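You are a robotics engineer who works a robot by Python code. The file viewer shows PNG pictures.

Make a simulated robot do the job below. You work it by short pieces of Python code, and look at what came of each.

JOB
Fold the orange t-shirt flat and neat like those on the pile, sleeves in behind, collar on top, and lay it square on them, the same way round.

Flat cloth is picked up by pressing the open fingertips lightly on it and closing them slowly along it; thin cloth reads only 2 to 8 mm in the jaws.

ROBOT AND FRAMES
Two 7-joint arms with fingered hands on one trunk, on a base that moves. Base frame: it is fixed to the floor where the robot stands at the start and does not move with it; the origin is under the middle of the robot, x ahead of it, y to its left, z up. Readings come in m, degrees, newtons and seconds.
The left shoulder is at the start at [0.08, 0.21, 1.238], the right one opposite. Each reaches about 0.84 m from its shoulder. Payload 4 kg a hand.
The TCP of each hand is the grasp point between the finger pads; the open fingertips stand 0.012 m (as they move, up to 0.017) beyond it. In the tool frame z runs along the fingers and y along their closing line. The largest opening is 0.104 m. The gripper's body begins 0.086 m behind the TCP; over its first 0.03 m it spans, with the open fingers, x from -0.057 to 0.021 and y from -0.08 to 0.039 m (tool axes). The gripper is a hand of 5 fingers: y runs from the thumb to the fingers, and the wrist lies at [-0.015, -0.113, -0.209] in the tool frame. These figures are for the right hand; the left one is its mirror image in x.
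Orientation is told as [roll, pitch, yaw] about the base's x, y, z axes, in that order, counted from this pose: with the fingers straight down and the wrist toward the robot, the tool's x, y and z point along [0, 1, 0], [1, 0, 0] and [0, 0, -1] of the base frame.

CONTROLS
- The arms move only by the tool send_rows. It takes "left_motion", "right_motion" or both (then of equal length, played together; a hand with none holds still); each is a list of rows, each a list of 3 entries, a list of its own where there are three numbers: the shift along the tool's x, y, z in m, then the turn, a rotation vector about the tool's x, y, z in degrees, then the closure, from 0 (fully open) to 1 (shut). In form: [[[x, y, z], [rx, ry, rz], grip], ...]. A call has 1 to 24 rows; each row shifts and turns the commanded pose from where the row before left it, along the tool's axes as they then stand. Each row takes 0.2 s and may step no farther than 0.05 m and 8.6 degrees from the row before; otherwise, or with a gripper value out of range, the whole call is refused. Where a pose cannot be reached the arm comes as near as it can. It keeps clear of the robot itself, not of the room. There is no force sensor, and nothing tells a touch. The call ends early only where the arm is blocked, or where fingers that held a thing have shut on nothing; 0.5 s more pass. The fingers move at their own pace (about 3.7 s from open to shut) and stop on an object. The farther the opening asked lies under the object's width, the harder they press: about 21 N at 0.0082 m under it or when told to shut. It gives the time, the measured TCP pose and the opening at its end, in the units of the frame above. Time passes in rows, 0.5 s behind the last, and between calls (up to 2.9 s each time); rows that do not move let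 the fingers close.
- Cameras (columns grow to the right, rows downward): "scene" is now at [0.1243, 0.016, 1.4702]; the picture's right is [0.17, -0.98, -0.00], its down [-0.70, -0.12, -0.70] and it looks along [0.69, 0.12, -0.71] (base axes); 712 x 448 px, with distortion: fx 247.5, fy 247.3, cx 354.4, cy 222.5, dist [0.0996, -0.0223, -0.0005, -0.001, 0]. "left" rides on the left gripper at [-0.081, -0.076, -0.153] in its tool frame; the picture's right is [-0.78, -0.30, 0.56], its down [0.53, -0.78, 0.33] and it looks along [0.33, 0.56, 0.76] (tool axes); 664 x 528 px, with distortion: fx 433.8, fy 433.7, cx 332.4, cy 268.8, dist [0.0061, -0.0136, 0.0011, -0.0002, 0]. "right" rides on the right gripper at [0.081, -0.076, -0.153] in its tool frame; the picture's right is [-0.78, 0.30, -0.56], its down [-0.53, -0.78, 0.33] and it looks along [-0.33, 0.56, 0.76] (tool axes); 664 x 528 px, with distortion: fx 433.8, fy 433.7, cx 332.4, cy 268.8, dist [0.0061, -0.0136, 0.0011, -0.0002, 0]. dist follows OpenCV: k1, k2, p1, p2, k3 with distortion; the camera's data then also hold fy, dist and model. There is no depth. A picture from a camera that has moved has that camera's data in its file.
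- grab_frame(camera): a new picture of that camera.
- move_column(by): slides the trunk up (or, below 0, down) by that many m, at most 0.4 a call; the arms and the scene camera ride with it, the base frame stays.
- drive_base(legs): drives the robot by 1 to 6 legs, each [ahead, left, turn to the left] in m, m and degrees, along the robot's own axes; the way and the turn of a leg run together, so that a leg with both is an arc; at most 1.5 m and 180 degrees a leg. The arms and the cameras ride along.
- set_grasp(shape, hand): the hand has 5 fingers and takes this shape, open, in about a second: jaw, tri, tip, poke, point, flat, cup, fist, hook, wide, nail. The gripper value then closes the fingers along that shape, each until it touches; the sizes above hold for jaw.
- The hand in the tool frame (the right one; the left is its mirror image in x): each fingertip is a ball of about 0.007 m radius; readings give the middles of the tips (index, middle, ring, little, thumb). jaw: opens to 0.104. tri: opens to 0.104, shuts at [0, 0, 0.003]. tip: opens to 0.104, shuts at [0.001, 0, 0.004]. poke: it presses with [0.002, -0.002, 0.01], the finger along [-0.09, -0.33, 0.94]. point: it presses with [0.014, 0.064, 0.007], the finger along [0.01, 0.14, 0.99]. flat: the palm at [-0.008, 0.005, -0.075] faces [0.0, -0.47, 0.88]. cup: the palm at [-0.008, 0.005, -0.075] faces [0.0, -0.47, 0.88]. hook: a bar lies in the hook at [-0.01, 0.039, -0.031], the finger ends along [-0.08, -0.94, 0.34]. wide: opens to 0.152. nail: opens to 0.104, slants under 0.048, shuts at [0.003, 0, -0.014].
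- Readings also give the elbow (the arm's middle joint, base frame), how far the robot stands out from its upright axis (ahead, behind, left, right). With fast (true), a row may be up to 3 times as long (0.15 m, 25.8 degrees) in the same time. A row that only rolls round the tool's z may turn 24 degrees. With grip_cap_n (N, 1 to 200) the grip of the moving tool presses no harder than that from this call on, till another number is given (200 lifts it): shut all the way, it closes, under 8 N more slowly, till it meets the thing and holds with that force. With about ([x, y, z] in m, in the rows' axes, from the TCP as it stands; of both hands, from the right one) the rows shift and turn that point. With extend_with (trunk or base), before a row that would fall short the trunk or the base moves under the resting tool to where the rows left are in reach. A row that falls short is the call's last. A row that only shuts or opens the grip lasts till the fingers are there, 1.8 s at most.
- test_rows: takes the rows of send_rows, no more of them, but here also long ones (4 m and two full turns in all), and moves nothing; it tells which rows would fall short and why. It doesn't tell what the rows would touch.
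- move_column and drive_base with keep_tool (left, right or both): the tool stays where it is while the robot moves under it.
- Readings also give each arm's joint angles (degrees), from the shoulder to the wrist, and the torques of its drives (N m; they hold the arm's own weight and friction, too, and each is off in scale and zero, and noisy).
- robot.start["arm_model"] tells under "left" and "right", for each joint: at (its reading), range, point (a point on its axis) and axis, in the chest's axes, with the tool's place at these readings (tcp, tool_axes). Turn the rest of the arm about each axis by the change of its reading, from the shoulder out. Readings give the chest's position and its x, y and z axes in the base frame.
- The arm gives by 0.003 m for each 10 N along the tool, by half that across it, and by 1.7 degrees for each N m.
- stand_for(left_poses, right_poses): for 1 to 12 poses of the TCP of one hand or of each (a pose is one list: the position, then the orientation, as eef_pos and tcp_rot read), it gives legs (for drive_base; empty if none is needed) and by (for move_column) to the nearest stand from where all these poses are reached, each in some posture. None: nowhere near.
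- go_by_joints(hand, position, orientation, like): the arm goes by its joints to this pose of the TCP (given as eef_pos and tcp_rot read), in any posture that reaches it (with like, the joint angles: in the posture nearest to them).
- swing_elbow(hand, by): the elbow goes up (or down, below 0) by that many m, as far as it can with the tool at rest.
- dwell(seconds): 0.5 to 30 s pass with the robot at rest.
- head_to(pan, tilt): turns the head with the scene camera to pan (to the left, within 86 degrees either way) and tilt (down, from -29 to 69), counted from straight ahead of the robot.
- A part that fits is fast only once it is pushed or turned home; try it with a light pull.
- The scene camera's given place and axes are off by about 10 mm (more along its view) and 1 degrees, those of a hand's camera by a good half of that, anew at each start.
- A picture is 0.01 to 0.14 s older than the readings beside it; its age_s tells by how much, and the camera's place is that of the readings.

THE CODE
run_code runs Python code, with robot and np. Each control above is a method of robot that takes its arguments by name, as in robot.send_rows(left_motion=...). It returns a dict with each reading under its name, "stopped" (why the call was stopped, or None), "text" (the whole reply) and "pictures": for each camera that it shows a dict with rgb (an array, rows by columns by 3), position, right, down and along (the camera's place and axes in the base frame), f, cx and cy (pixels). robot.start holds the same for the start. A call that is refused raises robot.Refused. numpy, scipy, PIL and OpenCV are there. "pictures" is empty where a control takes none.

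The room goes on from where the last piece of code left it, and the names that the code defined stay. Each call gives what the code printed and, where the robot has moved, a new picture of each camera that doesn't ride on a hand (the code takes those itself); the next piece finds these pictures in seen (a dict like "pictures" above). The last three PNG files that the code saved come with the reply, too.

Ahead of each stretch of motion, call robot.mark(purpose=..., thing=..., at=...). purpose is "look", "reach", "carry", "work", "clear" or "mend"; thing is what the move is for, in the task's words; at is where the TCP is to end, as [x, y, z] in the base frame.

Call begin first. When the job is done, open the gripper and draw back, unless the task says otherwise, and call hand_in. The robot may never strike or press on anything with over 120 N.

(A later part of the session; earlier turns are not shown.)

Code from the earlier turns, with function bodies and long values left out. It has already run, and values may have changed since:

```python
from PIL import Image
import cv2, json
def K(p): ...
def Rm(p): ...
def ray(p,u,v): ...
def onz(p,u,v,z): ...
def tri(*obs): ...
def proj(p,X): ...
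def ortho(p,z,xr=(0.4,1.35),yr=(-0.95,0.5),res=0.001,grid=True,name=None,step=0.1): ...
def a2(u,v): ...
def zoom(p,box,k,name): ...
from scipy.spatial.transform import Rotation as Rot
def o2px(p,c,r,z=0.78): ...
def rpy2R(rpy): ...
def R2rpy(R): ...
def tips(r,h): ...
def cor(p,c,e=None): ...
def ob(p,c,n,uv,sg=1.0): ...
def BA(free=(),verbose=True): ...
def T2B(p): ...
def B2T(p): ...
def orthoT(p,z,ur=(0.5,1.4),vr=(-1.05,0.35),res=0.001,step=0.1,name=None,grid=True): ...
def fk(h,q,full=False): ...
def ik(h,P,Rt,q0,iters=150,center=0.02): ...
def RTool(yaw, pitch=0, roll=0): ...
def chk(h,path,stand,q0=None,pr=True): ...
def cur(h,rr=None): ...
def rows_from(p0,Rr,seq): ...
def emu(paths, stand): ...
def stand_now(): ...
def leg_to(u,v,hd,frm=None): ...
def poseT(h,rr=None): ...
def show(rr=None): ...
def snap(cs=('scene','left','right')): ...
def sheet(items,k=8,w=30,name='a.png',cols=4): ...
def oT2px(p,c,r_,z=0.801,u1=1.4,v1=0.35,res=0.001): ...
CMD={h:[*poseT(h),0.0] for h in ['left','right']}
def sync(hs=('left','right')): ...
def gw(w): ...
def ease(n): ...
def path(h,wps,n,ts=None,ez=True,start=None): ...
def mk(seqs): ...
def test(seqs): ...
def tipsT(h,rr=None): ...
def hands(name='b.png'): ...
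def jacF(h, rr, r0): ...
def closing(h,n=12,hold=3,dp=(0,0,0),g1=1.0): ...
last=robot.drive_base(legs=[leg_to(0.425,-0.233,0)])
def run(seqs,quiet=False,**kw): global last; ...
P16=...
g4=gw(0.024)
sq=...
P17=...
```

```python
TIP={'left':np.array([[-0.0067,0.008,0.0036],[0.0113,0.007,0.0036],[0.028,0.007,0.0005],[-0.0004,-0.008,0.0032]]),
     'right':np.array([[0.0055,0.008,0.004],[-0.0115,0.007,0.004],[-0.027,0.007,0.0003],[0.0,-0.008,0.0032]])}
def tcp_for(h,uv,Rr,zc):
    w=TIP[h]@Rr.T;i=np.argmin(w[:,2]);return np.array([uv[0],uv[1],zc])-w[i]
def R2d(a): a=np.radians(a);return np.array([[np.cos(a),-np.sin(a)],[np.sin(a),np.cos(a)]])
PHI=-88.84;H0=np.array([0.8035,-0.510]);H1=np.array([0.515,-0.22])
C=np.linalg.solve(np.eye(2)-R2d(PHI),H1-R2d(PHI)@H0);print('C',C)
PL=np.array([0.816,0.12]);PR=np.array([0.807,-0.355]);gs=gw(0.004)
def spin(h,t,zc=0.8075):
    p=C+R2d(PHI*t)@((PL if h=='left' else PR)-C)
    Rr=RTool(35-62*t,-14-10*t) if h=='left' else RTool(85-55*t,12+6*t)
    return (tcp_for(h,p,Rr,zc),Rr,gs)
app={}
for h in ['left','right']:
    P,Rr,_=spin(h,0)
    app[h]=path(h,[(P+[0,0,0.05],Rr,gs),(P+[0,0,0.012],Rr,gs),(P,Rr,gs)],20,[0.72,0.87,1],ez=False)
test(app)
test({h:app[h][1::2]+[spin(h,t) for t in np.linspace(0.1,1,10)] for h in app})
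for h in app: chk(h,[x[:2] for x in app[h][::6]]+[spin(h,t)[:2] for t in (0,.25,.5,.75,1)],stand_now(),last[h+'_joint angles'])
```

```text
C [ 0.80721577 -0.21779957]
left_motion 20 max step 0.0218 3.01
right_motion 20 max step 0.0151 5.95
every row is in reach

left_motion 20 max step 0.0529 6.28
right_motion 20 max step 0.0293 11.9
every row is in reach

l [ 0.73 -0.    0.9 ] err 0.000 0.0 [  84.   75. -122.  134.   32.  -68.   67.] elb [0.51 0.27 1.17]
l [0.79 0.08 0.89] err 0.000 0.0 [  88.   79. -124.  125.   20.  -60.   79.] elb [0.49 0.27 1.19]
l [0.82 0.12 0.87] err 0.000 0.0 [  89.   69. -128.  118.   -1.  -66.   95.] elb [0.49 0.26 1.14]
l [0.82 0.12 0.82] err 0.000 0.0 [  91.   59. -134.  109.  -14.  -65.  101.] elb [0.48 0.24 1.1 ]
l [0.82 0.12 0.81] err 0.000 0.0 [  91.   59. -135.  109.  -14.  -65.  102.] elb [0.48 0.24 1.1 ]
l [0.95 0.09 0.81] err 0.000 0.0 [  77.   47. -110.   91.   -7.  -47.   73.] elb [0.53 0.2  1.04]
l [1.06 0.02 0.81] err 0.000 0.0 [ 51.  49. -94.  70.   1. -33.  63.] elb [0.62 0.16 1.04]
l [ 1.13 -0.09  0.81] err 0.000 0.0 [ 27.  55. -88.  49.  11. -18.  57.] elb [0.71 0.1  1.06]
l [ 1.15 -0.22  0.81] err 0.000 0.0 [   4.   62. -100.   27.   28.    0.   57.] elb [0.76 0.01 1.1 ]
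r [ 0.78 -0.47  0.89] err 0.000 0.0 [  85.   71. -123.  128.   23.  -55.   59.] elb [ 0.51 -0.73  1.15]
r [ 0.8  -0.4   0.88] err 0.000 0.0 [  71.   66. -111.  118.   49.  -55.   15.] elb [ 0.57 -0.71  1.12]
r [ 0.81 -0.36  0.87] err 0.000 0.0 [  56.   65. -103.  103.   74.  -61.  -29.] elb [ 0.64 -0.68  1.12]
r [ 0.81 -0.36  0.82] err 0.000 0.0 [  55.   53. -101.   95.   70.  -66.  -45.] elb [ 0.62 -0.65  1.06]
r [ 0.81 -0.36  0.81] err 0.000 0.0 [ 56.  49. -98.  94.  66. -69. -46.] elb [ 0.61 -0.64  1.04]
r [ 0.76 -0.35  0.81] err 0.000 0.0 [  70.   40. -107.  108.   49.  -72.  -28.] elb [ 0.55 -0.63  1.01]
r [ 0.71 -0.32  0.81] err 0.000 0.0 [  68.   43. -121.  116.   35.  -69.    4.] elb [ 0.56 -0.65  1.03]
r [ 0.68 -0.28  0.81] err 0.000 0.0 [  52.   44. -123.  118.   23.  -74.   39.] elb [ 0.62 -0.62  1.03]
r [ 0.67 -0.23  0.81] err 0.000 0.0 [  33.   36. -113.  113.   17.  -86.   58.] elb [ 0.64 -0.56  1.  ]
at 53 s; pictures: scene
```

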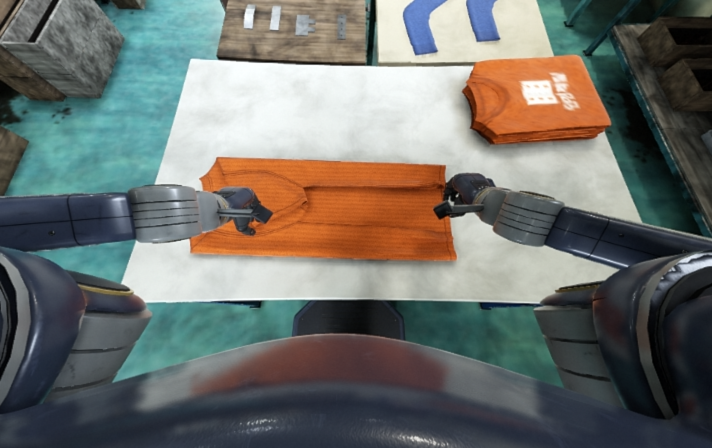

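```python
def Rz(a): return Rot.from_euler('z',a,degrees=True).as_matrix()
def Ry(a): return Rot.from_euler('y',a,degrees=True).as_matrix()
def caps(h,P,Rr,W):
    m=1 if h=='right' else -1
    f=lambda x:P+Rr@np.array([m*x[0],x[1],x[2]])
    return [(f([-0.018,0.005,-0.005]),f([-0.018,0.02,-0.08]),0.035,'fing'),(f([-0.015,0,-0.09]),f([-0.015,-0.06,-0.14]),0.042,'palm'),
            (f([0.081,-0.076,-0.153]),f([0.088,-0.088,-0.17]),0.027,'cam'),(W[6],W[5],0.045,'wrist'),(W[5],W[3],0.05,'fore'),(W[3],W[1],0.06,'upper')]
def segd(a,b,c,d):
    t=np.linspace(0,1,12)[:,None];A=a+(b-a)*t;B=c+(d-c)*t;return np.linalg.norm(A[:,None]-B[None],axis=2).min()
def pair(posesL,posesR,stand,qL=None,qR=None,pr=True):
    oL=chk('left',posesL,stand,qL,False);oR=chk('right',posesR,stand,qR,False);res=[]
    for (PL_,RL),(PR_,RR),a,b in zip(posesL,posesR,oL,oR):
        cl=caps('left',np.array(PL_),RL,a[3]);cr=caps('right',np.array(PR_),RR,b[3])
        d=min((segd(x[0],x[1],y[0],y[1])-x[2]-y[2],x[3],y[3]) for x in cl for y in cr)
        rl=np.linalg.norm(a[3][5]-a[3][1]);rr=np.linalg.norm(b[3][5]-b[3][1])
        res.append((a[1],b[1],d[0],rl,rr))
        if pr: print('L',np.round(PL_,2),'e%.3f r%.3f'%(a[1],rl),a[0].round(0),'ez %.2f'%a[3][3][2],'| R e%.3f r%.3f'%(b[1],rr),b[0].round(0),'ez %.2f'%b[3][3][2],'| gap %.3f %s %s'%d)
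    return res,oL[-1][0],oR[-1][0]
def packet(c,az,hang,aL=35,aR=65,pt=-50,w=0.108):
    # c: middle between the two grips; az: where the packet points from the grips; hang: turn about the gripped edge
    Rp=Rz(az)@Ry(hang);c=np.array(c,float)
    return (c+Rz(az)@[0,w,0],Rp@RTool(aL,pt)),(c+Rz(az)@[0,-w,0],Rp@RTool(aR,pt))
lay=[packet([1.17,-0.93,1.19],-86,25),packet([1.165,-0.85,1.07],-86,18),packet([1.16,-0.76,0.97],-86,10),packet([1.153,-0.662,0.885],-86,0)]
for st in [(0.44,-0.68,-25,1.12),(0.44,-0.68,-15,1.12),(0.44,-0.68,-35,1.12)]:
    print(st);pair([x[0] for x in lay],[x[1] for x in lay],st)
pk=[packet([0.545,-0.22,0.81],0,0),packet([0.62,-0.22,0.95],0,12),packet([0.8,-0.22,1.16],0,25)]
for st in [(0.05,-0.5,25,1.12),(0.1,-0.6,40,1.12),(0.05,-0.4,0,1.12)]:
    print(st);pair([x[0] for x in pk],[x[1] for x in pk],st)
```

```text
(0.44, -0.68, -25, 1.12)
L [ 1.28 -0.92  1.19] e0.094 r0.598 [  0. 111.  -4.   5.  36. -42. -49.] ez 1.21 | R e0.000 r0.446 [  1.  82. -44.  77.  10. -75.  63.] ez 1.07 | gap 0.058 fore cam
L [ 1.27 -0.84  1.07] e0.000 r0.565 [  9.  79.   0.  32.  42. -51. -51.] ez 1.05 | R e0.000 r0.426 [ -5.  68. -57.  82.  -9. -75.  75.] ez 1.00 | gap 0.055 fore cam
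L [ 1.27 -0.75  0.97] e0.000 r0.542 [ 17.  61.   8.  44.  57. -54. -68.] ez 0.96 | R e0.000 r0.462 [-19.  58. -62.  72. -29. -75.  84.] ez 0.95 | gap 0.009 fore cam
L [ 1.26 -0.65  0.88] e0.000 r0.563 [ 26.  54.  17.  34.  75. -61. -92.] ez 0.93 | R e0.000 r0.537 [-41.  57. -61.  46. -41. -76.  95.] ez 0.95 | gap -0.060 fore cam
(0.44, -0.68, -15, 1.12)
L [ 1.28 -0.92  1.19] e0.176 r0.598 [-11. 114.  -2.   5.  36. -35. -53.] ez 1.23 | R e0.000 r0.409 [ 16.  81. -46.  87.  12. -81.  65.] ez 1.06 | gap 0.064 cam fing
L [ 1.27 -0.84  1.07] e0.011 r0.598 [ -3.  93.   5.   5.  47. -40. -65.] ez 1.12 | R e0.000 r0.388 [  9.  66. -60.  92.  -9. -81.  75.] ez 0.99 | gap 0.040 fore cam
L [ 1.27 -0.75  0.97] e0.000 r0.574 [  4.  70.  13.  27.  57. -48. -77.] ez 1.00 | R e0.000 r0.428 [ -6.  54. -64.  82. -31. -81.  82.] ez 0.94 | gap -0.002 fore cam
L [ 1.26 -0.65  0.88] e0.000 r0.589 [  15.   64.   26.   16.   70.  -58. -101.] ez 0.97 | R e0.000 r0.508 [-29.  50. -58.  57. -46. -80.  90.] ez 0.92 | gap -0.033 fore cam
(0.44, -0.68, -35, 1.12)
L [ 1.28 -0.92  1.19] e0.005 r0.598 [ 12. 107.  -4.   5.  33. -50. -45.] ez 1.19 | R e0.000 r0.482 [-12.  84. -44.  66.  10. -68.  62.] ez 1.08 | gap 0.064 cam fing
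L [ 1.27 -0.84  1.07] e0.000 r0.534 [ 21.  72.   1.  47.  40. -59. -47.] ez 1.01 | R e0.000 r0.462 [-17.  70. -55.  72.  -9. -68.  75.] ez 1.01 | gap 0.061 fore cam
L [ 1.27 -0.75  0.97] e0.000 r0.515 [ 29.  55.   8.  55.  56. -59. -65.] ez 0.93 | R e0.000 r0.494 [-31.  62. -61.  62. -27. -69.  87.] ez 0.97 | gap 0.014 fore cam
L [ 1.26 -0.65  0.88] e0.000 r0.543 [ 39.  49.  16.  43.  74. -66. -88.] ez 0.91 | R e0.000 r0.562 [-53.  62. -62.  34. -38. -69.  99.] ez 0.97 | gap -0.064 fore cam
(0.05, -0.5, 25, 1.12)
L [ 0.55 -0.11  0.81] e0.000 r0.412 [ 34.  13. -61.  86. -71. -37.  82.] ez 0.83 | R e0.000 r0.381 [ 63.  -1. -61.  94.  81. -43. -82.] ez 0.82 | gap 0.064 cam fing
L [ 0.62 -0.11  0.95] e0.000 r0.414 [ 14.  46. -51.  85. -24. -65.  49.] ez 0.90 | R e0.000 r0.372 [ 47.  37. -57.  96.  70. -39. -22.] ez 0.87 | gap 0.064 cam fing
L [ 0.8  -0.11  1.16] e0.094 r0.598 [-22. 108. -18.   5. -26. -45.  32.] ez 1.20 | R e0.000 r0.559 [ 23.  87. -34.  36.  92. -59. -25.] ez 1.09 | gap 0.064 cam fing
(0.1, -0.6, 40, 1.12)
L [ 0.55 -0.11  0.81] e0.000 r0.444 [ 13.  17. -35.  77. -64. -17.  75.] ez 0.83 | R e0.000 r0.352 [ 48. -13. -44. 101.  73. -31. -82.] ez 0.83 | gap 0.064 cam fing
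L [ 0.62 -0.11  0.95] e0.000 r0.447 [  7.  49. -45.  76. -15. -49.  39.] ez 0.91 | R e0.000 r0.321 [ 46.  23. -48. 108.  43. -43.  -9.] ez 0.84 | gap 0.064 cam fing
L [ 0.8  -0.11  1.16] e0.155 r0.598 [-27. 111. -12.   5. -25. -35.  24.] ez 1.21 | R e0.000 r0.493 [ 35.  77. -30.  62.  72. -59.  -2.] ez 1.04 | gap 0.064 cam fing
(0.05, -0.4, 0, 1.12)
L [ 0.55 -0.11  0.81] e0.000 r0.344 [  78.   36. -124.  102.  -59.  -82.   98.] ez 0.88 | R e0.000 r0.429 [ 37.  21. -65.  81. 103. -39. -86.] ez 0.84 | gap 0.064 cam fing
L [ 0.62 -0.11  0.95] e0.000 r0.322 [ 41.  38. -65. 108. -32. -84.  51.] ez 0.88 | R e0.000 r0.438 [ 26.  50. -60.  79.  98. -38. -42.] ez 0.92 | gap 0.064 cam fing
L [ 0.8  -0.11  1.16] e0.000 r0.541 [  9.  90. -36.  44.  -8. -81.  31.] ez 1.11 | R e0.072 r0.598 [ -6. 103.  -5.   5.  76. -63. -52.] ez 1.17 | gap 0.064 cam fing
at 53 s; pictures: none, as the robot has not moved
```

```python
robot.mark(purpose="reach",thing="orange t-shirt, neck and back",at=list(T2B(spin('left',0)[0])))
prev=last
run(app);P18=hands()
for h in app: print(tipsT(h).round(4)[[0,1,2,4]])
orthoT(cor(P18['scene'],'scene'),0.81,ur=(0.5,1.1),vr=(-0.7,0.35),name='a.png',step=0.05)
```

```text
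t 58.8 stopped None stand [ 0.421 -0.234 -0.     1.238]
left [0.8199 0.1247 0.8144] [  0.  -13.9  35. ] w 0.0041 q [89.2, 62.7, -136.7, 110.0, -13.8, -65.9, 105.9] tau [-0.51, 7.58, 3.07, 2.61, -0.64, -0.19, -0.02] elb [0.49 0.25 1.11]
right [ 0.8117 -0.3607  0.8145] [ 0. 12. 85.] w 0.0048 q [47.8, 72.2, -116.5, 95.5, 84.3, -45.7, -38.0] tau [0.23, 10.8, 3.47, 1.24, -0.17, 0.08, -0.07] elb [ 0.68 -0.67  1.15]
left meas-cmd mm [-1.5  0.4  1.9] deg [-0.1  0.1  0. ] w 0.0041
right meas-cmd mm [-0.2  1.8  1.4] deg [ 0. -0. -0.] w 0.0048
[[0.831  0.1256 0.8129]
 [0.8218 0.1399 0.8123]
 [0.8114 0.1532 0.817 ]
 [0.814  0.1205 0.8098]]
[[ 0.807  -0.354   0.8089]
 [ 0.8231 -0.3537  0.8092]
 [ 0.8391 -0.3539  0.8132]
 [ 0.8116 -0.3708  0.8136]]
at 59 s; pictures: scene, b.png, a.png
```

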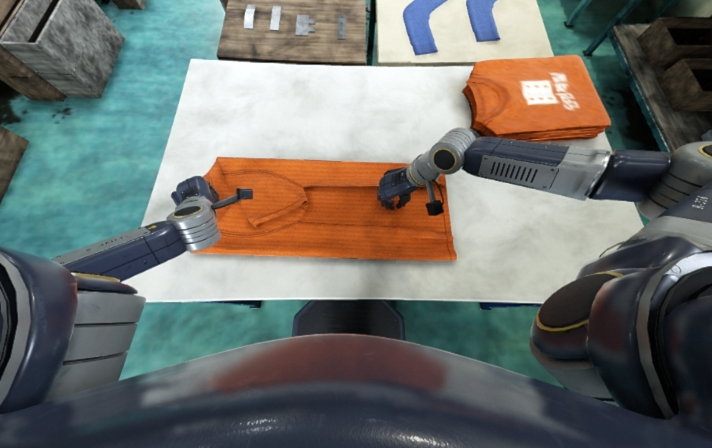

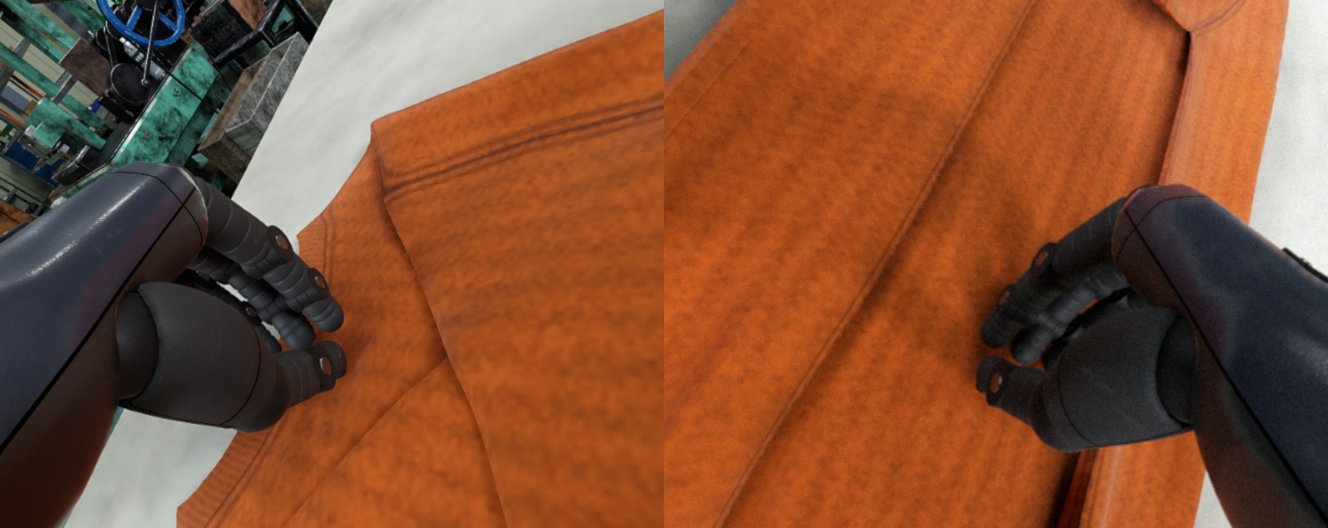

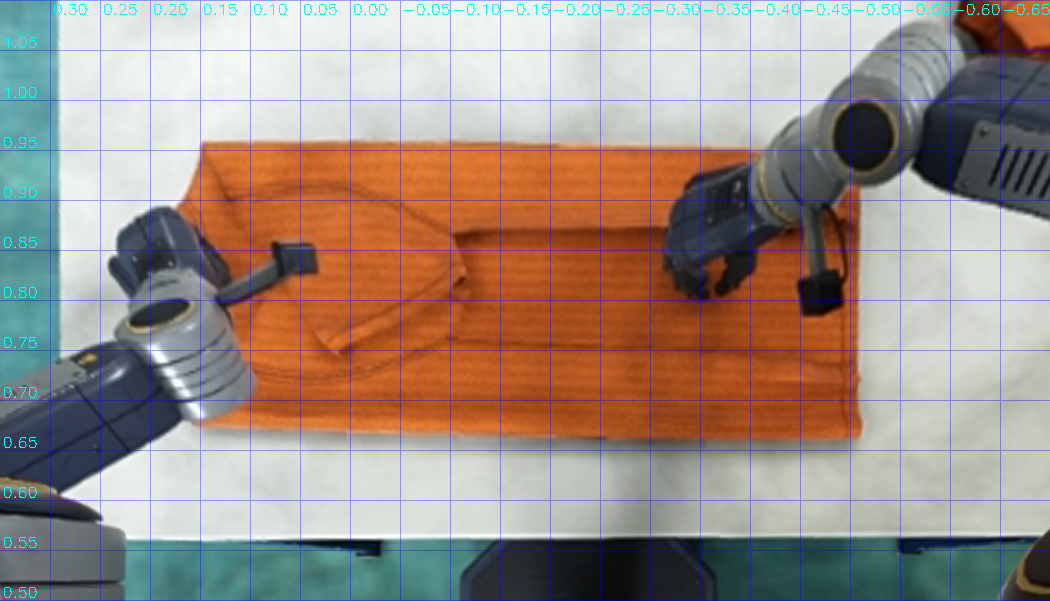

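```python
robot.mark(purpose="work",thing="orange t-shirt, turn it a quarter turn on the table",at=list(T2B(spin('left',1)[0])))
tt=0.28*ease(9)
run({h:[spin(h,t) for t in tt] for h in ['left','right']});P19=hands()
for h in app: print(tipsT(h).round(4)[[0,1,2,4]])
def outline(o,t,ur1,vr1,res=0.001):
    pts=np.array([[0.662,-0.508],[0.945,-0.514],[0.957,0.148],[0.887,0.182],[0.735,0.186],[0.677,0.157]])
    q=C+(pts-C)@R2d(PHI*t).T
    cv2.polylines(o,[np.round(np.stack([(vr1-q[:,1])/res,(ur1-q[:,0])/res],1)).astype(np.int32)],True,(0,255,0),1);return o
Image.fromarray(outline(orthoT(cor(P19['scene'],'scene'),0.81,ur=(0.45,1.3),vr=(-0.7,0.35),step=0.05),0.28,1.3,0.35)).save('a.png')
```

```text
t 61.1 stopped None stand [ 0.421 -0.234 -0.     1.238]
left [0.9622 0.0893 0.8161] [  0.  -16.9  17.9] w 0.002 q [66.5, 64.6, -122.1, 90.1, -5.0, -47.9, 98.1] tau [-0.73, 8.27, 3.19, 1.82, -0.54, 0.3, 0.06] elb [0.6  0.23 1.12]
right [ 0.753  -0.3486  0.8152] [-0.4 13.4 69.7] w 0.0036 q [53.3, 68.7, -122.5, 110.0, 56.8, -46.2, -1.0] tau [-1.03, 8.0, 1.81, 2.24, -0.06, -0.01, 0.04] elb [ 0.66 -0.68  1.14]
left meas-cmd mm [-1.4  1.9  3.2] deg [ 0.  -0.1  0.3] w 0.002
right meas-cmd mm [0.9 1.9 1.9] deg [ 0.1 -0.5  0.2] w 0.0036
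[[0.973  0.0869 0.8151]
 [0.9685 0.1032 0.8145]
 [0.9622 0.119  0.8192]
 [0.9545 0.0862 0.8098]]
[[ 0.7501 -0.341   0.8094]
 [ 0.7658 -0.3451  0.8098]
 [ 0.7812 -0.3493  0.8138]
 [ 0.7502 -0.3584  0.8145]]
at 61 s; pictures: scene, b.png, a.png
```

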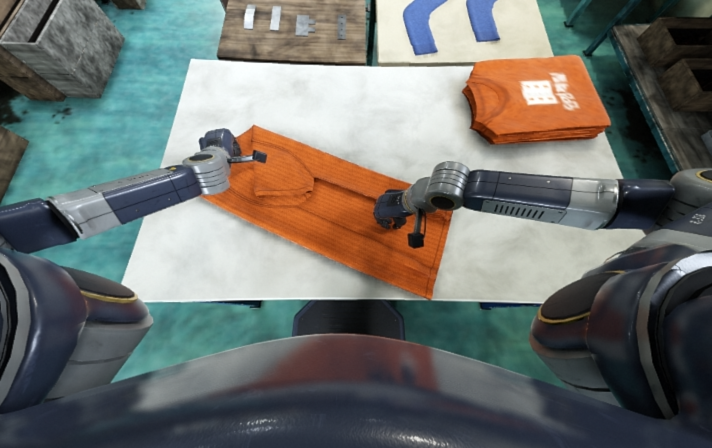

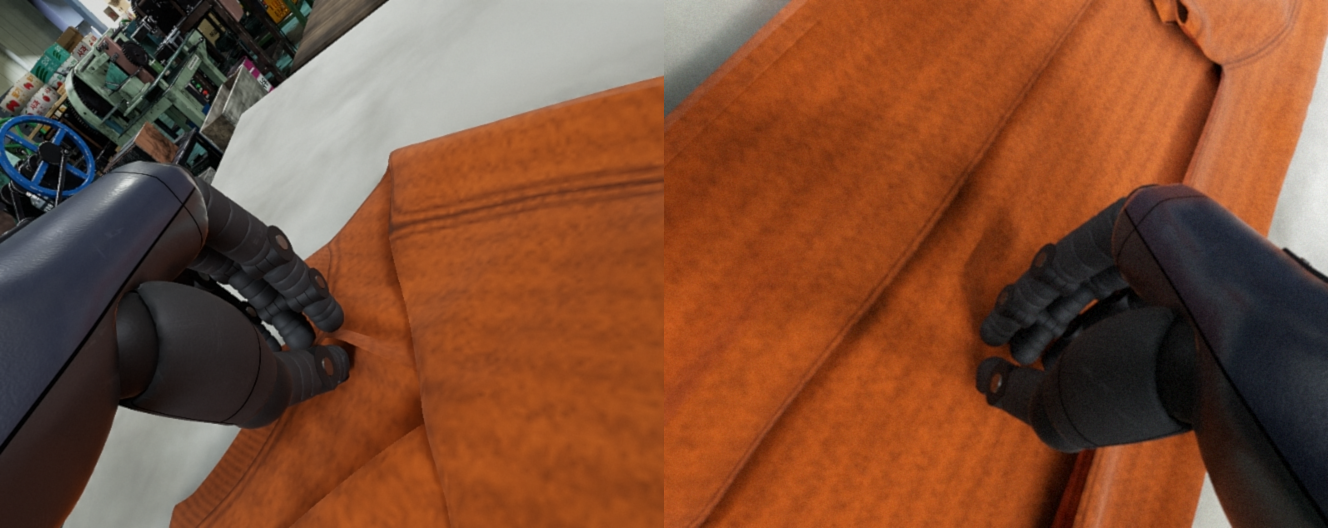

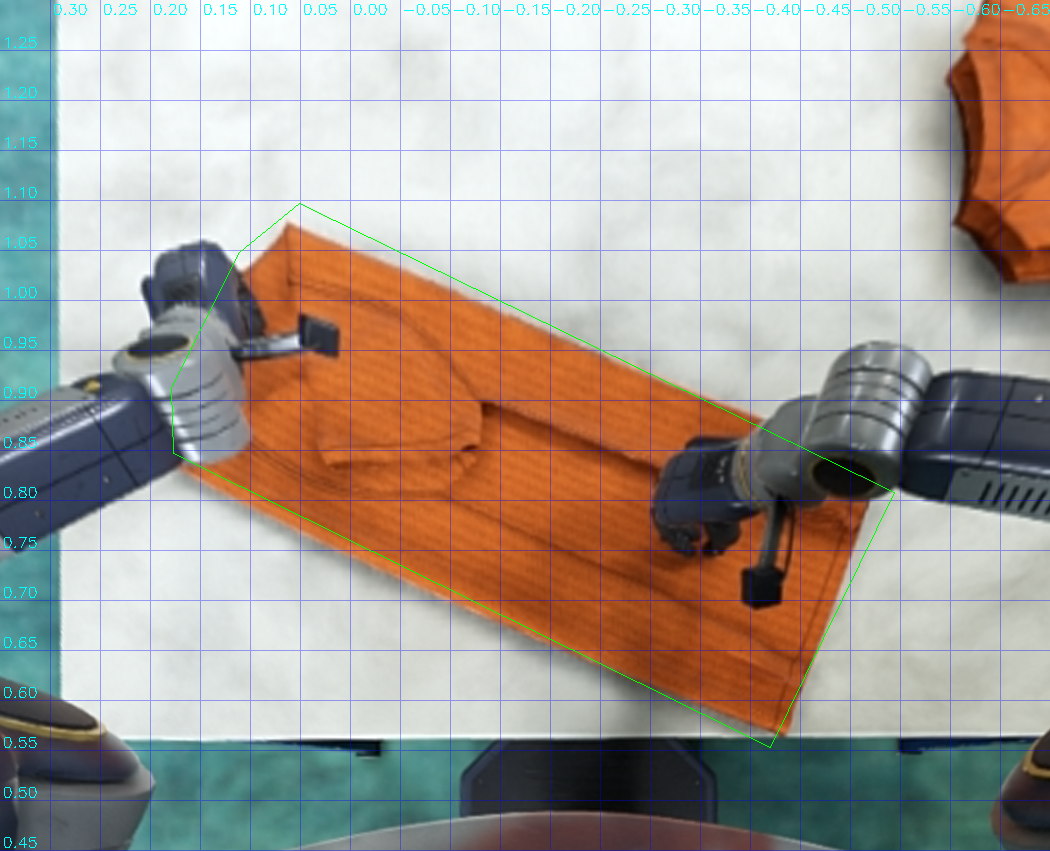

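```python
tt=0.28+0.72*ease(20)
sq={h:[spin(h,t) for t in tt] for h in ['left','right']}
if test(sq):
    run(sq);P20=hands()
    for h in app: print(tipsT(h).round(4)[[0,1,2,4]])
    Image.fromarray(outline(orthoT(cor(P20['scene'],'scene'),0.81,ur=(0.45,1.35),vr=(-0.7,0.2),step=0.05),1,1.35,0.2)).save('a.png')
```

```text
left_motion 20 max step 0.0271 3.22
right_motion 20 max step 0.0111 2.83
every row is in reach

t 65.6 stopped None stand [ 0.421 -0.234 -0.     1.238]
left [ 1.1503 -0.2196  0.8157] [  0.4 -24.1 -27. ] w 0.0047 q [7.0, 63.0, -102.0, 32.1, -6.2, -2.6, 91.7] tau [-1.29, 12.82, 2.04, 2.02, -0.23, 0.38, 0.11] elb [0.77 0.03 1.1 ]
right [ 0.6667 -0.2274  0.8156] [-0.4 17.6 29.9] w 0.0039 q [36.7, 29.6, -113.2, 113.8, 11.6, -88.7, 53.2] tau [-0.65, 4.59, 1.05, 3.02, -0.24, 0.2, 0.07] elb [ 0.61 -0.55  0.98]
left meas-cmd mm [-0.4  2.6  2. ] deg [ 0.3 -0.3  0.2] w 0.0047
right meas-cmd mm [-0.6  0.9  1.8] deg [-0.1 -0.5  0. ] w 0.0039
[[ 1.1564 -0.2289  0.8159]
 [ 1.1647 -0.2142  0.8155]
 [ 1.1708 -0.1984  0.8201]
 [ 1.1435 -0.2158  0.8088]]
[[ 0.6699 -0.2187  0.8097]
 [ 0.6785 -0.2331  0.8097]
 [ 0.6878 -0.2461  0.8136]
 [ 0.6583 -0.2332  0.8157]]
at 66 s; pictures: scene, b.png, a.png
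```

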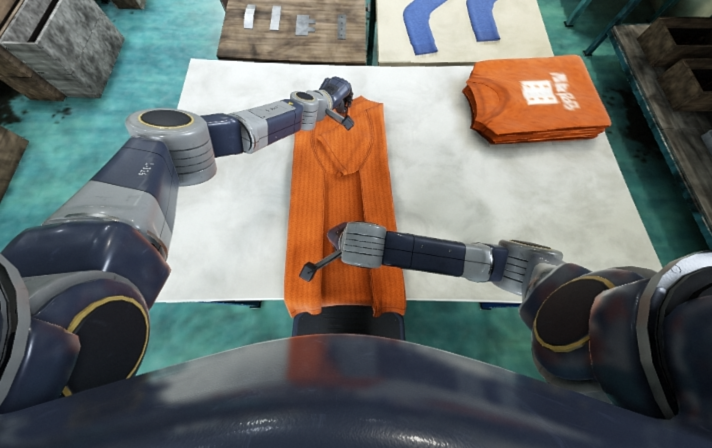

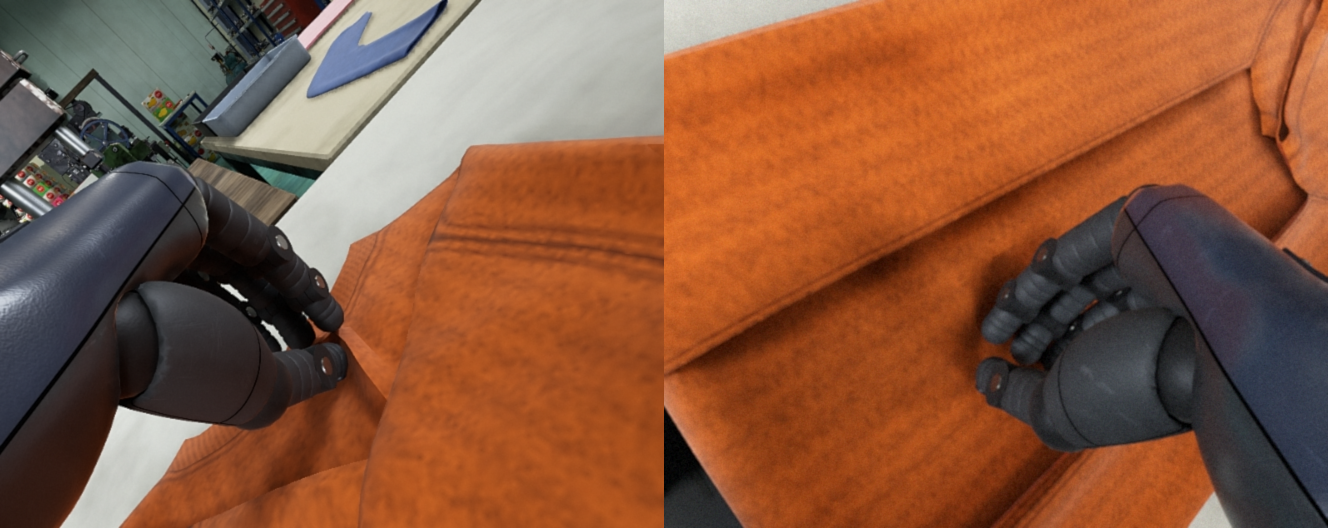

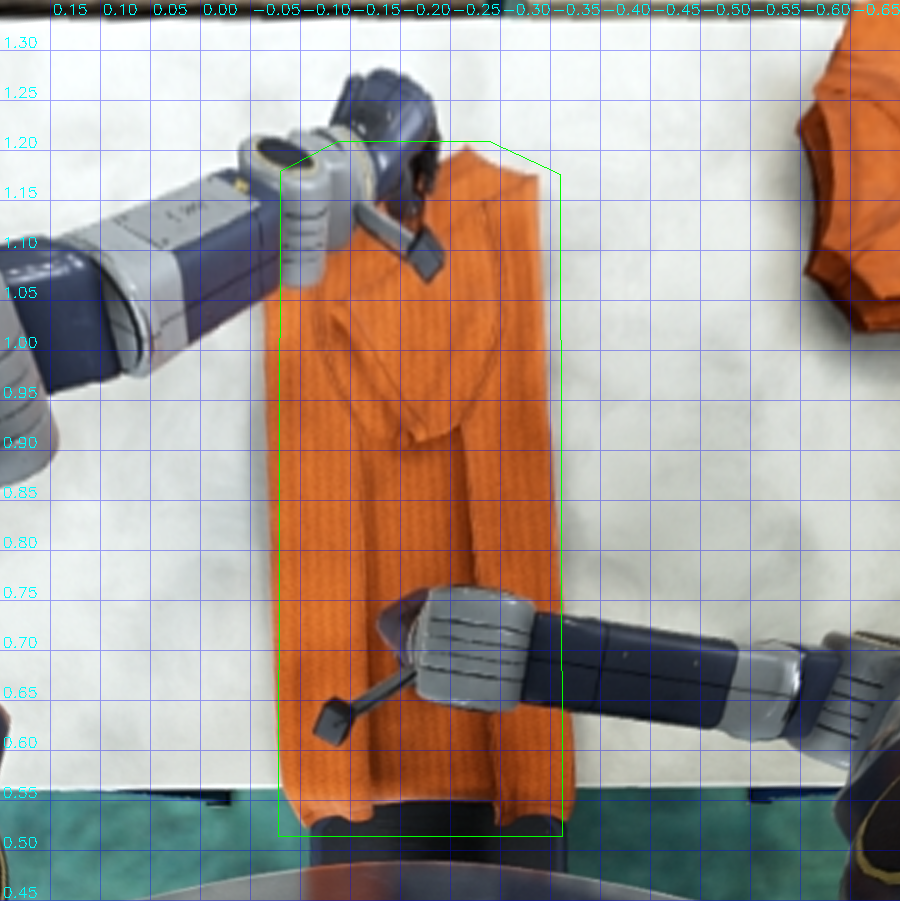

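```python
g6=gw(0.06)
pl=CMD['left'][0];pr_=CMD['right'][0]
sq={'left':path('left',[(pl+[0,-0.024,0],CMD['left'][1],gs),(pl+[0,-0.02,0.04],RTool(-24,-18),gw(0.02)),([1.148,-0.125,0.875],RTool(-15,-3),gw(0.05)),([1.148,-0.118,0.86],RTool(-15,0),g6)],24,[0.18,0.33,0.75,1],ez=False),
    'right':path('right',[(pr_,CMD['right'][1],gs),(pr_+[0.02,-0.01,0.055],RTool(28,12),gw(0.015)),([1.06,-0.335,0.885],RTool(16,0),gw(0.055)),([1.148,-0.332,0.86],RTool(15,0),g6)],24,[0.18,0.31,0.82,1],ez=False)}
if test(sq):
    r_=pair([x[:2] for x in sq['left'][::4]+sq['left'][-1:]],[x[:2] for x in sq['right'][::4]+sq['right'][-1:]],stand_now(),last['left_joint angles'],last['right_joint angles'])
```

```text
left_motion 24 max step 0.0165 1.86
right_motion 24 max step 0.0393 2.03
every row is in reach

L [ 1.15 -0.23  0.81] e0.000 r0.575 [   2.   62. -100.   26.   -3.   -0.   89.] ez 1.10 | R e0.000 r0.297 [  33.   36. -113.  113.   17.  -86.   58.] ez 1.00 | gap 0.145 upper cam
L [ 1.15 -0.25  0.82] e0.000 r0.577 [ -0.  62. -94.  25.  53.  -4.  29.] ez 1.10 | R e0.000 r0.291 [  32.   39. -114.  115.   18.  -85.   62.] ez 1.01 | gap 0.137 upper cam
L [ 1.15 -0.24  0.86] e0.000 r0.563 [  3.  65. -86.  34.  51. -20.  25.] ez 1.11 | R e0.000 r0.256 [  33.   50. -110.  122.   22.  -86.   67.] ez 1.05 | gap 0.135 upper cam
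L [ 1.15 -0.18  0.87] e0.000 r0.556 [  9.  67. -82.  37.  56. -30.  18.] ez 1.12 | R e0.000 r0.311 [ 41.  54. -99. 110.  30. -75.  50.] ez 1.07 | gap 0.109 cam fing
L [ 1.15 -0.13  0.87] e0.000 r0.557 [ 13.  68. -78.  36.  59. -38.  12.] ez 1.12 | R e0.000 r0.419 [ 35.  60. -86.  84.  41. -61.  34.] ez 1.09 | gap 0.099 cam palm
L [ 1.15 -0.12  0.87] e0.000 r0.565 [ 11.  68. -74.  32.  60. -42.   8.] ez 1.12 | R e0.000 r0.513 [ 21.  64. -77.  55.  49. -51.  22.] ez 1.10 | gap 0.051 cam cam
L [ 1.15 -0.12  0.86] e0.000 r0.572 [  9.  68. -71.  28.  60. -42.   5.] ez 1.12 | R e0.000 r0.574 [  6.  68. -70.  27.  58. -42.   7.] ez 1.12 | gap 0.036 cam cam
at 66 s; pictures: scene
```

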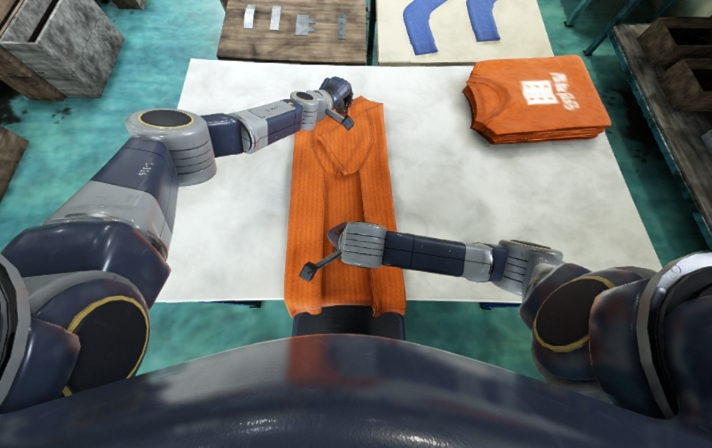

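```python
robot.mark(purpose="reach",thing="orange t-shirt, both shoulders",at=list(T2B([1.148,-0.118,0.812])))
run(sq);P21=hands()
orthoT(cor(P21['scene'],'scene'),0.81,ur=(0.45,1.35),vr=(-0.7,0.2),step=0.05,name='a.png')
a=orthoT(cor(P21['left'],'left'),0.808,ur=(1.0,1.3),vr=(-0.42,-0.02),res=0.0005,step=0.05)
b=orthoT(cor(P21['right'],'right'),0.808,ur=(1.0,1.3),vr=(-0.42,-0.02),res=0.0005,step=0.05)
Image.fromarray(np.hstack([a,b])).save('c.png')
```

```text
t 72.0 stopped None stand [ 0.421 -0.234 -0.     1.237]
left [ 1.1478 -0.1169  0.86  ] [ -0.1  -0.2 -15.1] w 0.0609 q [11.3, 79.8, -115.9, 34.1, 97.6, -30.3, 13.0] tau [0.58, 18.06, 3.18, -0.74, -0.38, 0.77, 0.11] elb [0.79 0.05 1.19]
right [ 1.1487 -0.3305  0.8604] [-0.2 -0.1 14.9] w 0.0583 q [7.0, 65.4, -63.9, 31.6, 49.9, -44.6, 8.8] tau [-0.5, 18.24, 2.22, 3.39, -0.38, 0.44, 0.05] elb [ 0.77 -0.5   1.1 ]
left meas-cmd mm [-0.2  1.1 -0. ] deg [-0.1 -0.2 -0.1] w 0.0609
right meas-cmd mm [0.7 1.5 0.4] deg [-0.2 -0.1 -0.1] w 0.0583
at 72 s; pictures: scene, b.png, a.png, c.png
```

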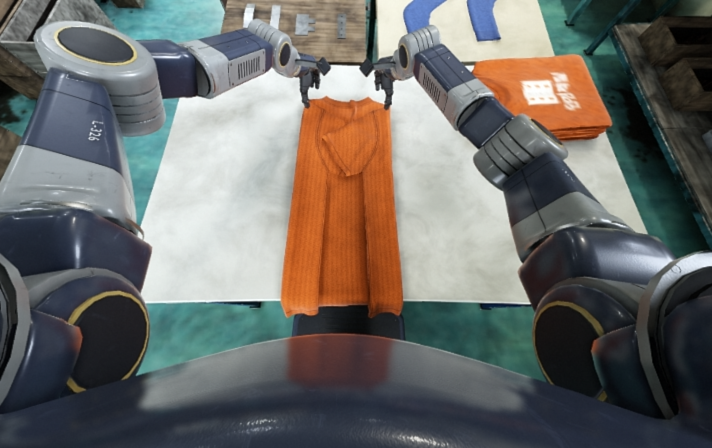

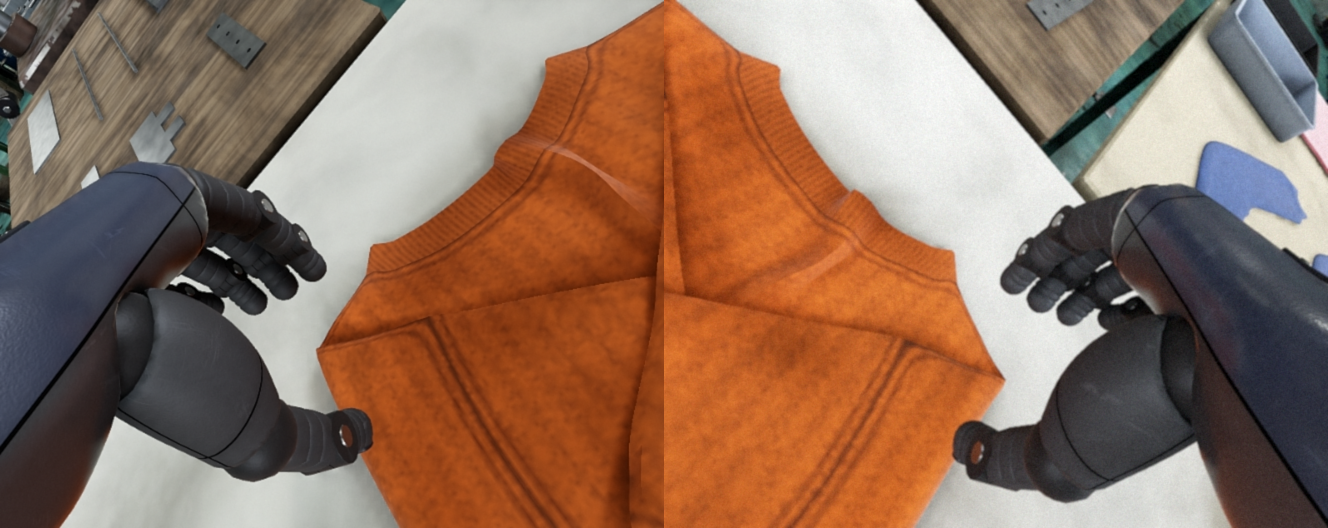

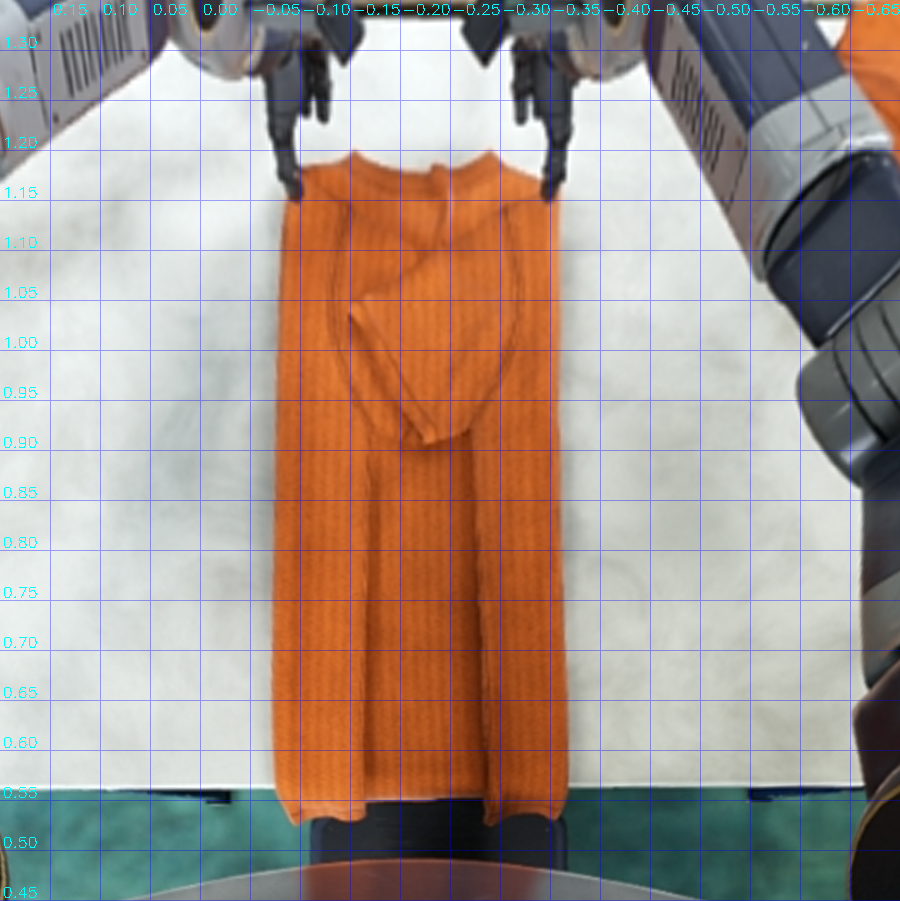

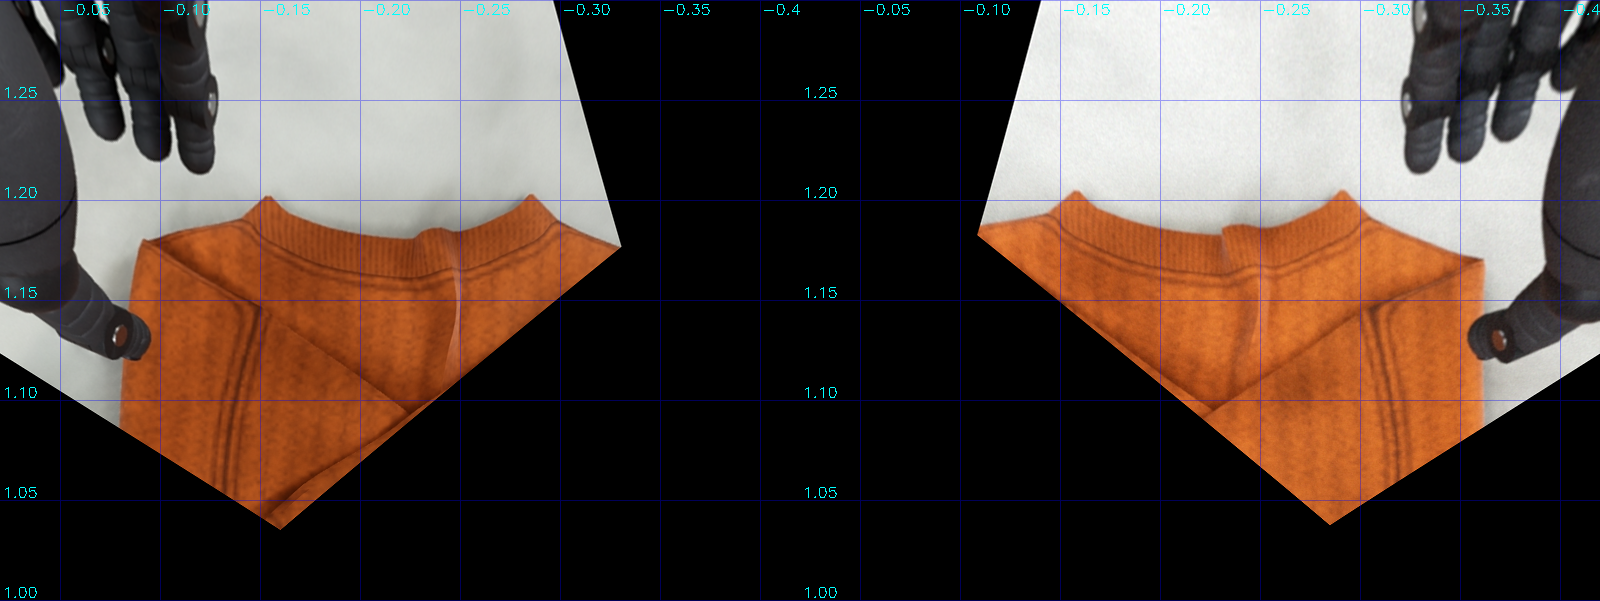

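```python
prev=last
sq={'left':path('left',[([1.128,-0.116,0.83],RTool(-15,0),g6),([1.126,-0.116,0.8115],RTool(-15,0),g6)],7),
    'right':path('right',[([1.120,-0.333,0.83],RTool(15,0),g6),([1.118,-0.333,0.8115],RTool(15,0),g6)],7)}
if test(sq):
    run(sq);P22=hands()
    for h in sq: print(tipsT(h).round(4)[[0,1,2,4]],jacF(h,last,prev))
```

```text
left_motion 7 max step 0.0106 0.0
right_motion 7 max step 0.0117 0.0
every row is in reach

t 73.9 stopped None stand [ 0.421 -0.234 -0.     1.237]
left [ 1.1257 -0.1155  0.814 ] [ -0.1  -0.2 -15.2] w 0.0611 q [12.0, 76.0, -120.3, 36.1, 94.3, -24.5, 18.3] tau [-0.09, 15.45, 2.63, -0.92, -0.34, 0.39, 0.02] elb [0.79 0.05 1.17]
right [ 1.1186 -0.3318  0.8147] [-0.2 -0.2 15. ] w 0.0583 q [10.8, 59.1, -68.1, 37.6, 45.6, -41.2, 14.1] tau [-1.02, 15.33, 2.12, 2.17, -0.19, 0.15, -0.08] elb [ 0.75 -0.51  1.08]
left meas-cmd mm [-0.3  0.5  2.5] deg [-0.1 -0.2 -0.2] w 0.0611
right meas-cmd mm [0.6 1.2 3.2] deg [-0.1 -0.2 -0. ] w 0.0583
[[ 1.1607 -0.1306  0.8103]
 [ 1.1644 -0.1144  0.8095]
 [ 1.1686 -0.0977  0.8139]
 [ 1.0893 -0.1055  0.8109]] [ 3.7 -1.3 -6.8]
[[ 1.1531 -0.3171  0.811 ]
 [ 1.1571 -0.3329  0.8112]
 [ 1.1612 -0.3472  0.8144]
 [ 1.0832 -0.3411  0.8117]] [ 2.2  1.2 -6.1]
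at 74 s; pictures: scene, b.png
```

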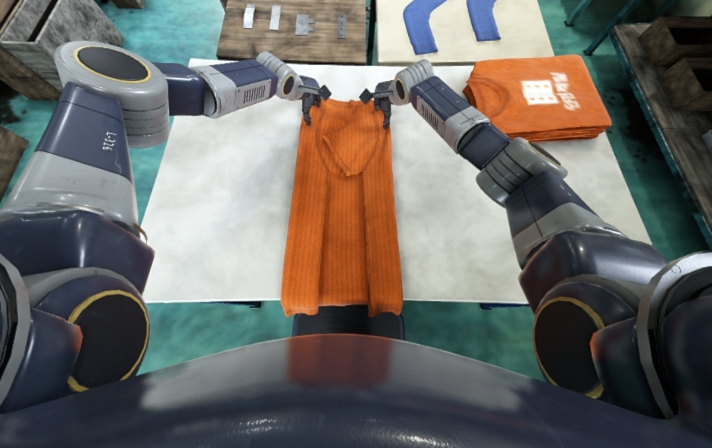

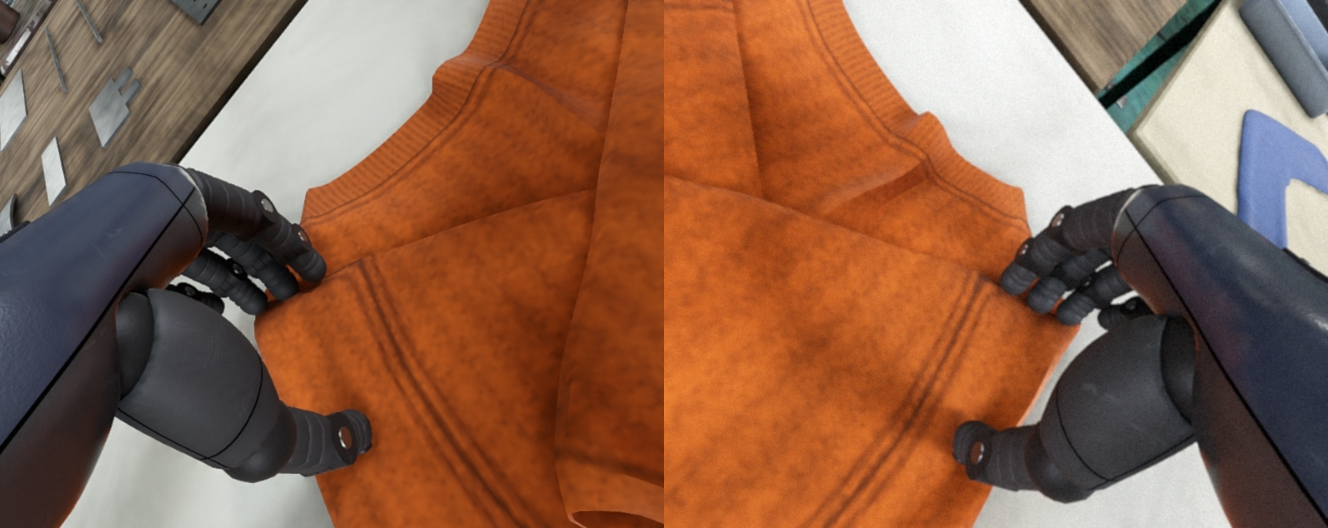

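```python
robot.mark(purpose="work",thing="orange t-shirt, pinch both shoulders",at=list(T2B([1.102,-0.11,0.813])))
run({'left':closing('left',n=14,hold=3,dp=(-0.024,0.0065,0)),'right':closing('right',n=14,hold=3,dp=(-0.024,-0.0065,0))});P23=hands()
for h in sq: print(last[h+'_fingertips'])
orthoT(cor(P23['scene'],'scene'),0.81,ur=(0.45,1.35),vr=(-0.7,0.2),step=0.05,name='a.png')
```

```text
t 77.9 stopped None stand [ 0.421 -0.234 -0.     1.237]
left [ 1.1009 -0.1092  0.8132] [ -0.1  -0.3 -15.2] w 0.0108 q [16.1, 79.4, -126.2, 46.8, 85.5, -21.6, 32.3] tau [1.23, 15.33, 2.69, -1.33, -0.46, -0.05, -0.06] elb [0.78 0.07 1.19]
right [ 1.0942 -0.3376  0.8142] [-0.1 -0.4 15. ] w 0.0108 q [16.9, 55.6, -69.9, 48.1, 40.3, -44.2, 18.6] tau [0.14, 13.98, 2.22, 1.99, -0.33, -0.06, -0.03] elb [ 0.73 -0.54  1.06]
left meas-cmd mm [-1.1  0.3  1.7] deg [-0.2 -0.3 -0.2] w 0.0108
right meas-cmd mm [0.2 1.9 2.7] deg [ 0.  -0.4 -0. ] w 0.0108
[[-0.005, 0.0143, 0.0039], [0.0115, 0.0133, 0.004], [0.0265, 0.01, 0.0001], [0.0434, 0.0114, -0.0112], [-0.0023, -0.0033, 0.0]]
[[0.0053, 0.014, 0.0039], [-0.0116, 0.0131, 0.0035], [-0.0275, 0.0097, 0.0013], [-0.0427, 0.0108, -0.0125], [0.0021, -0.0039, -0.0003]]
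at 78 s; pictures: scene, b.png, a.png
```

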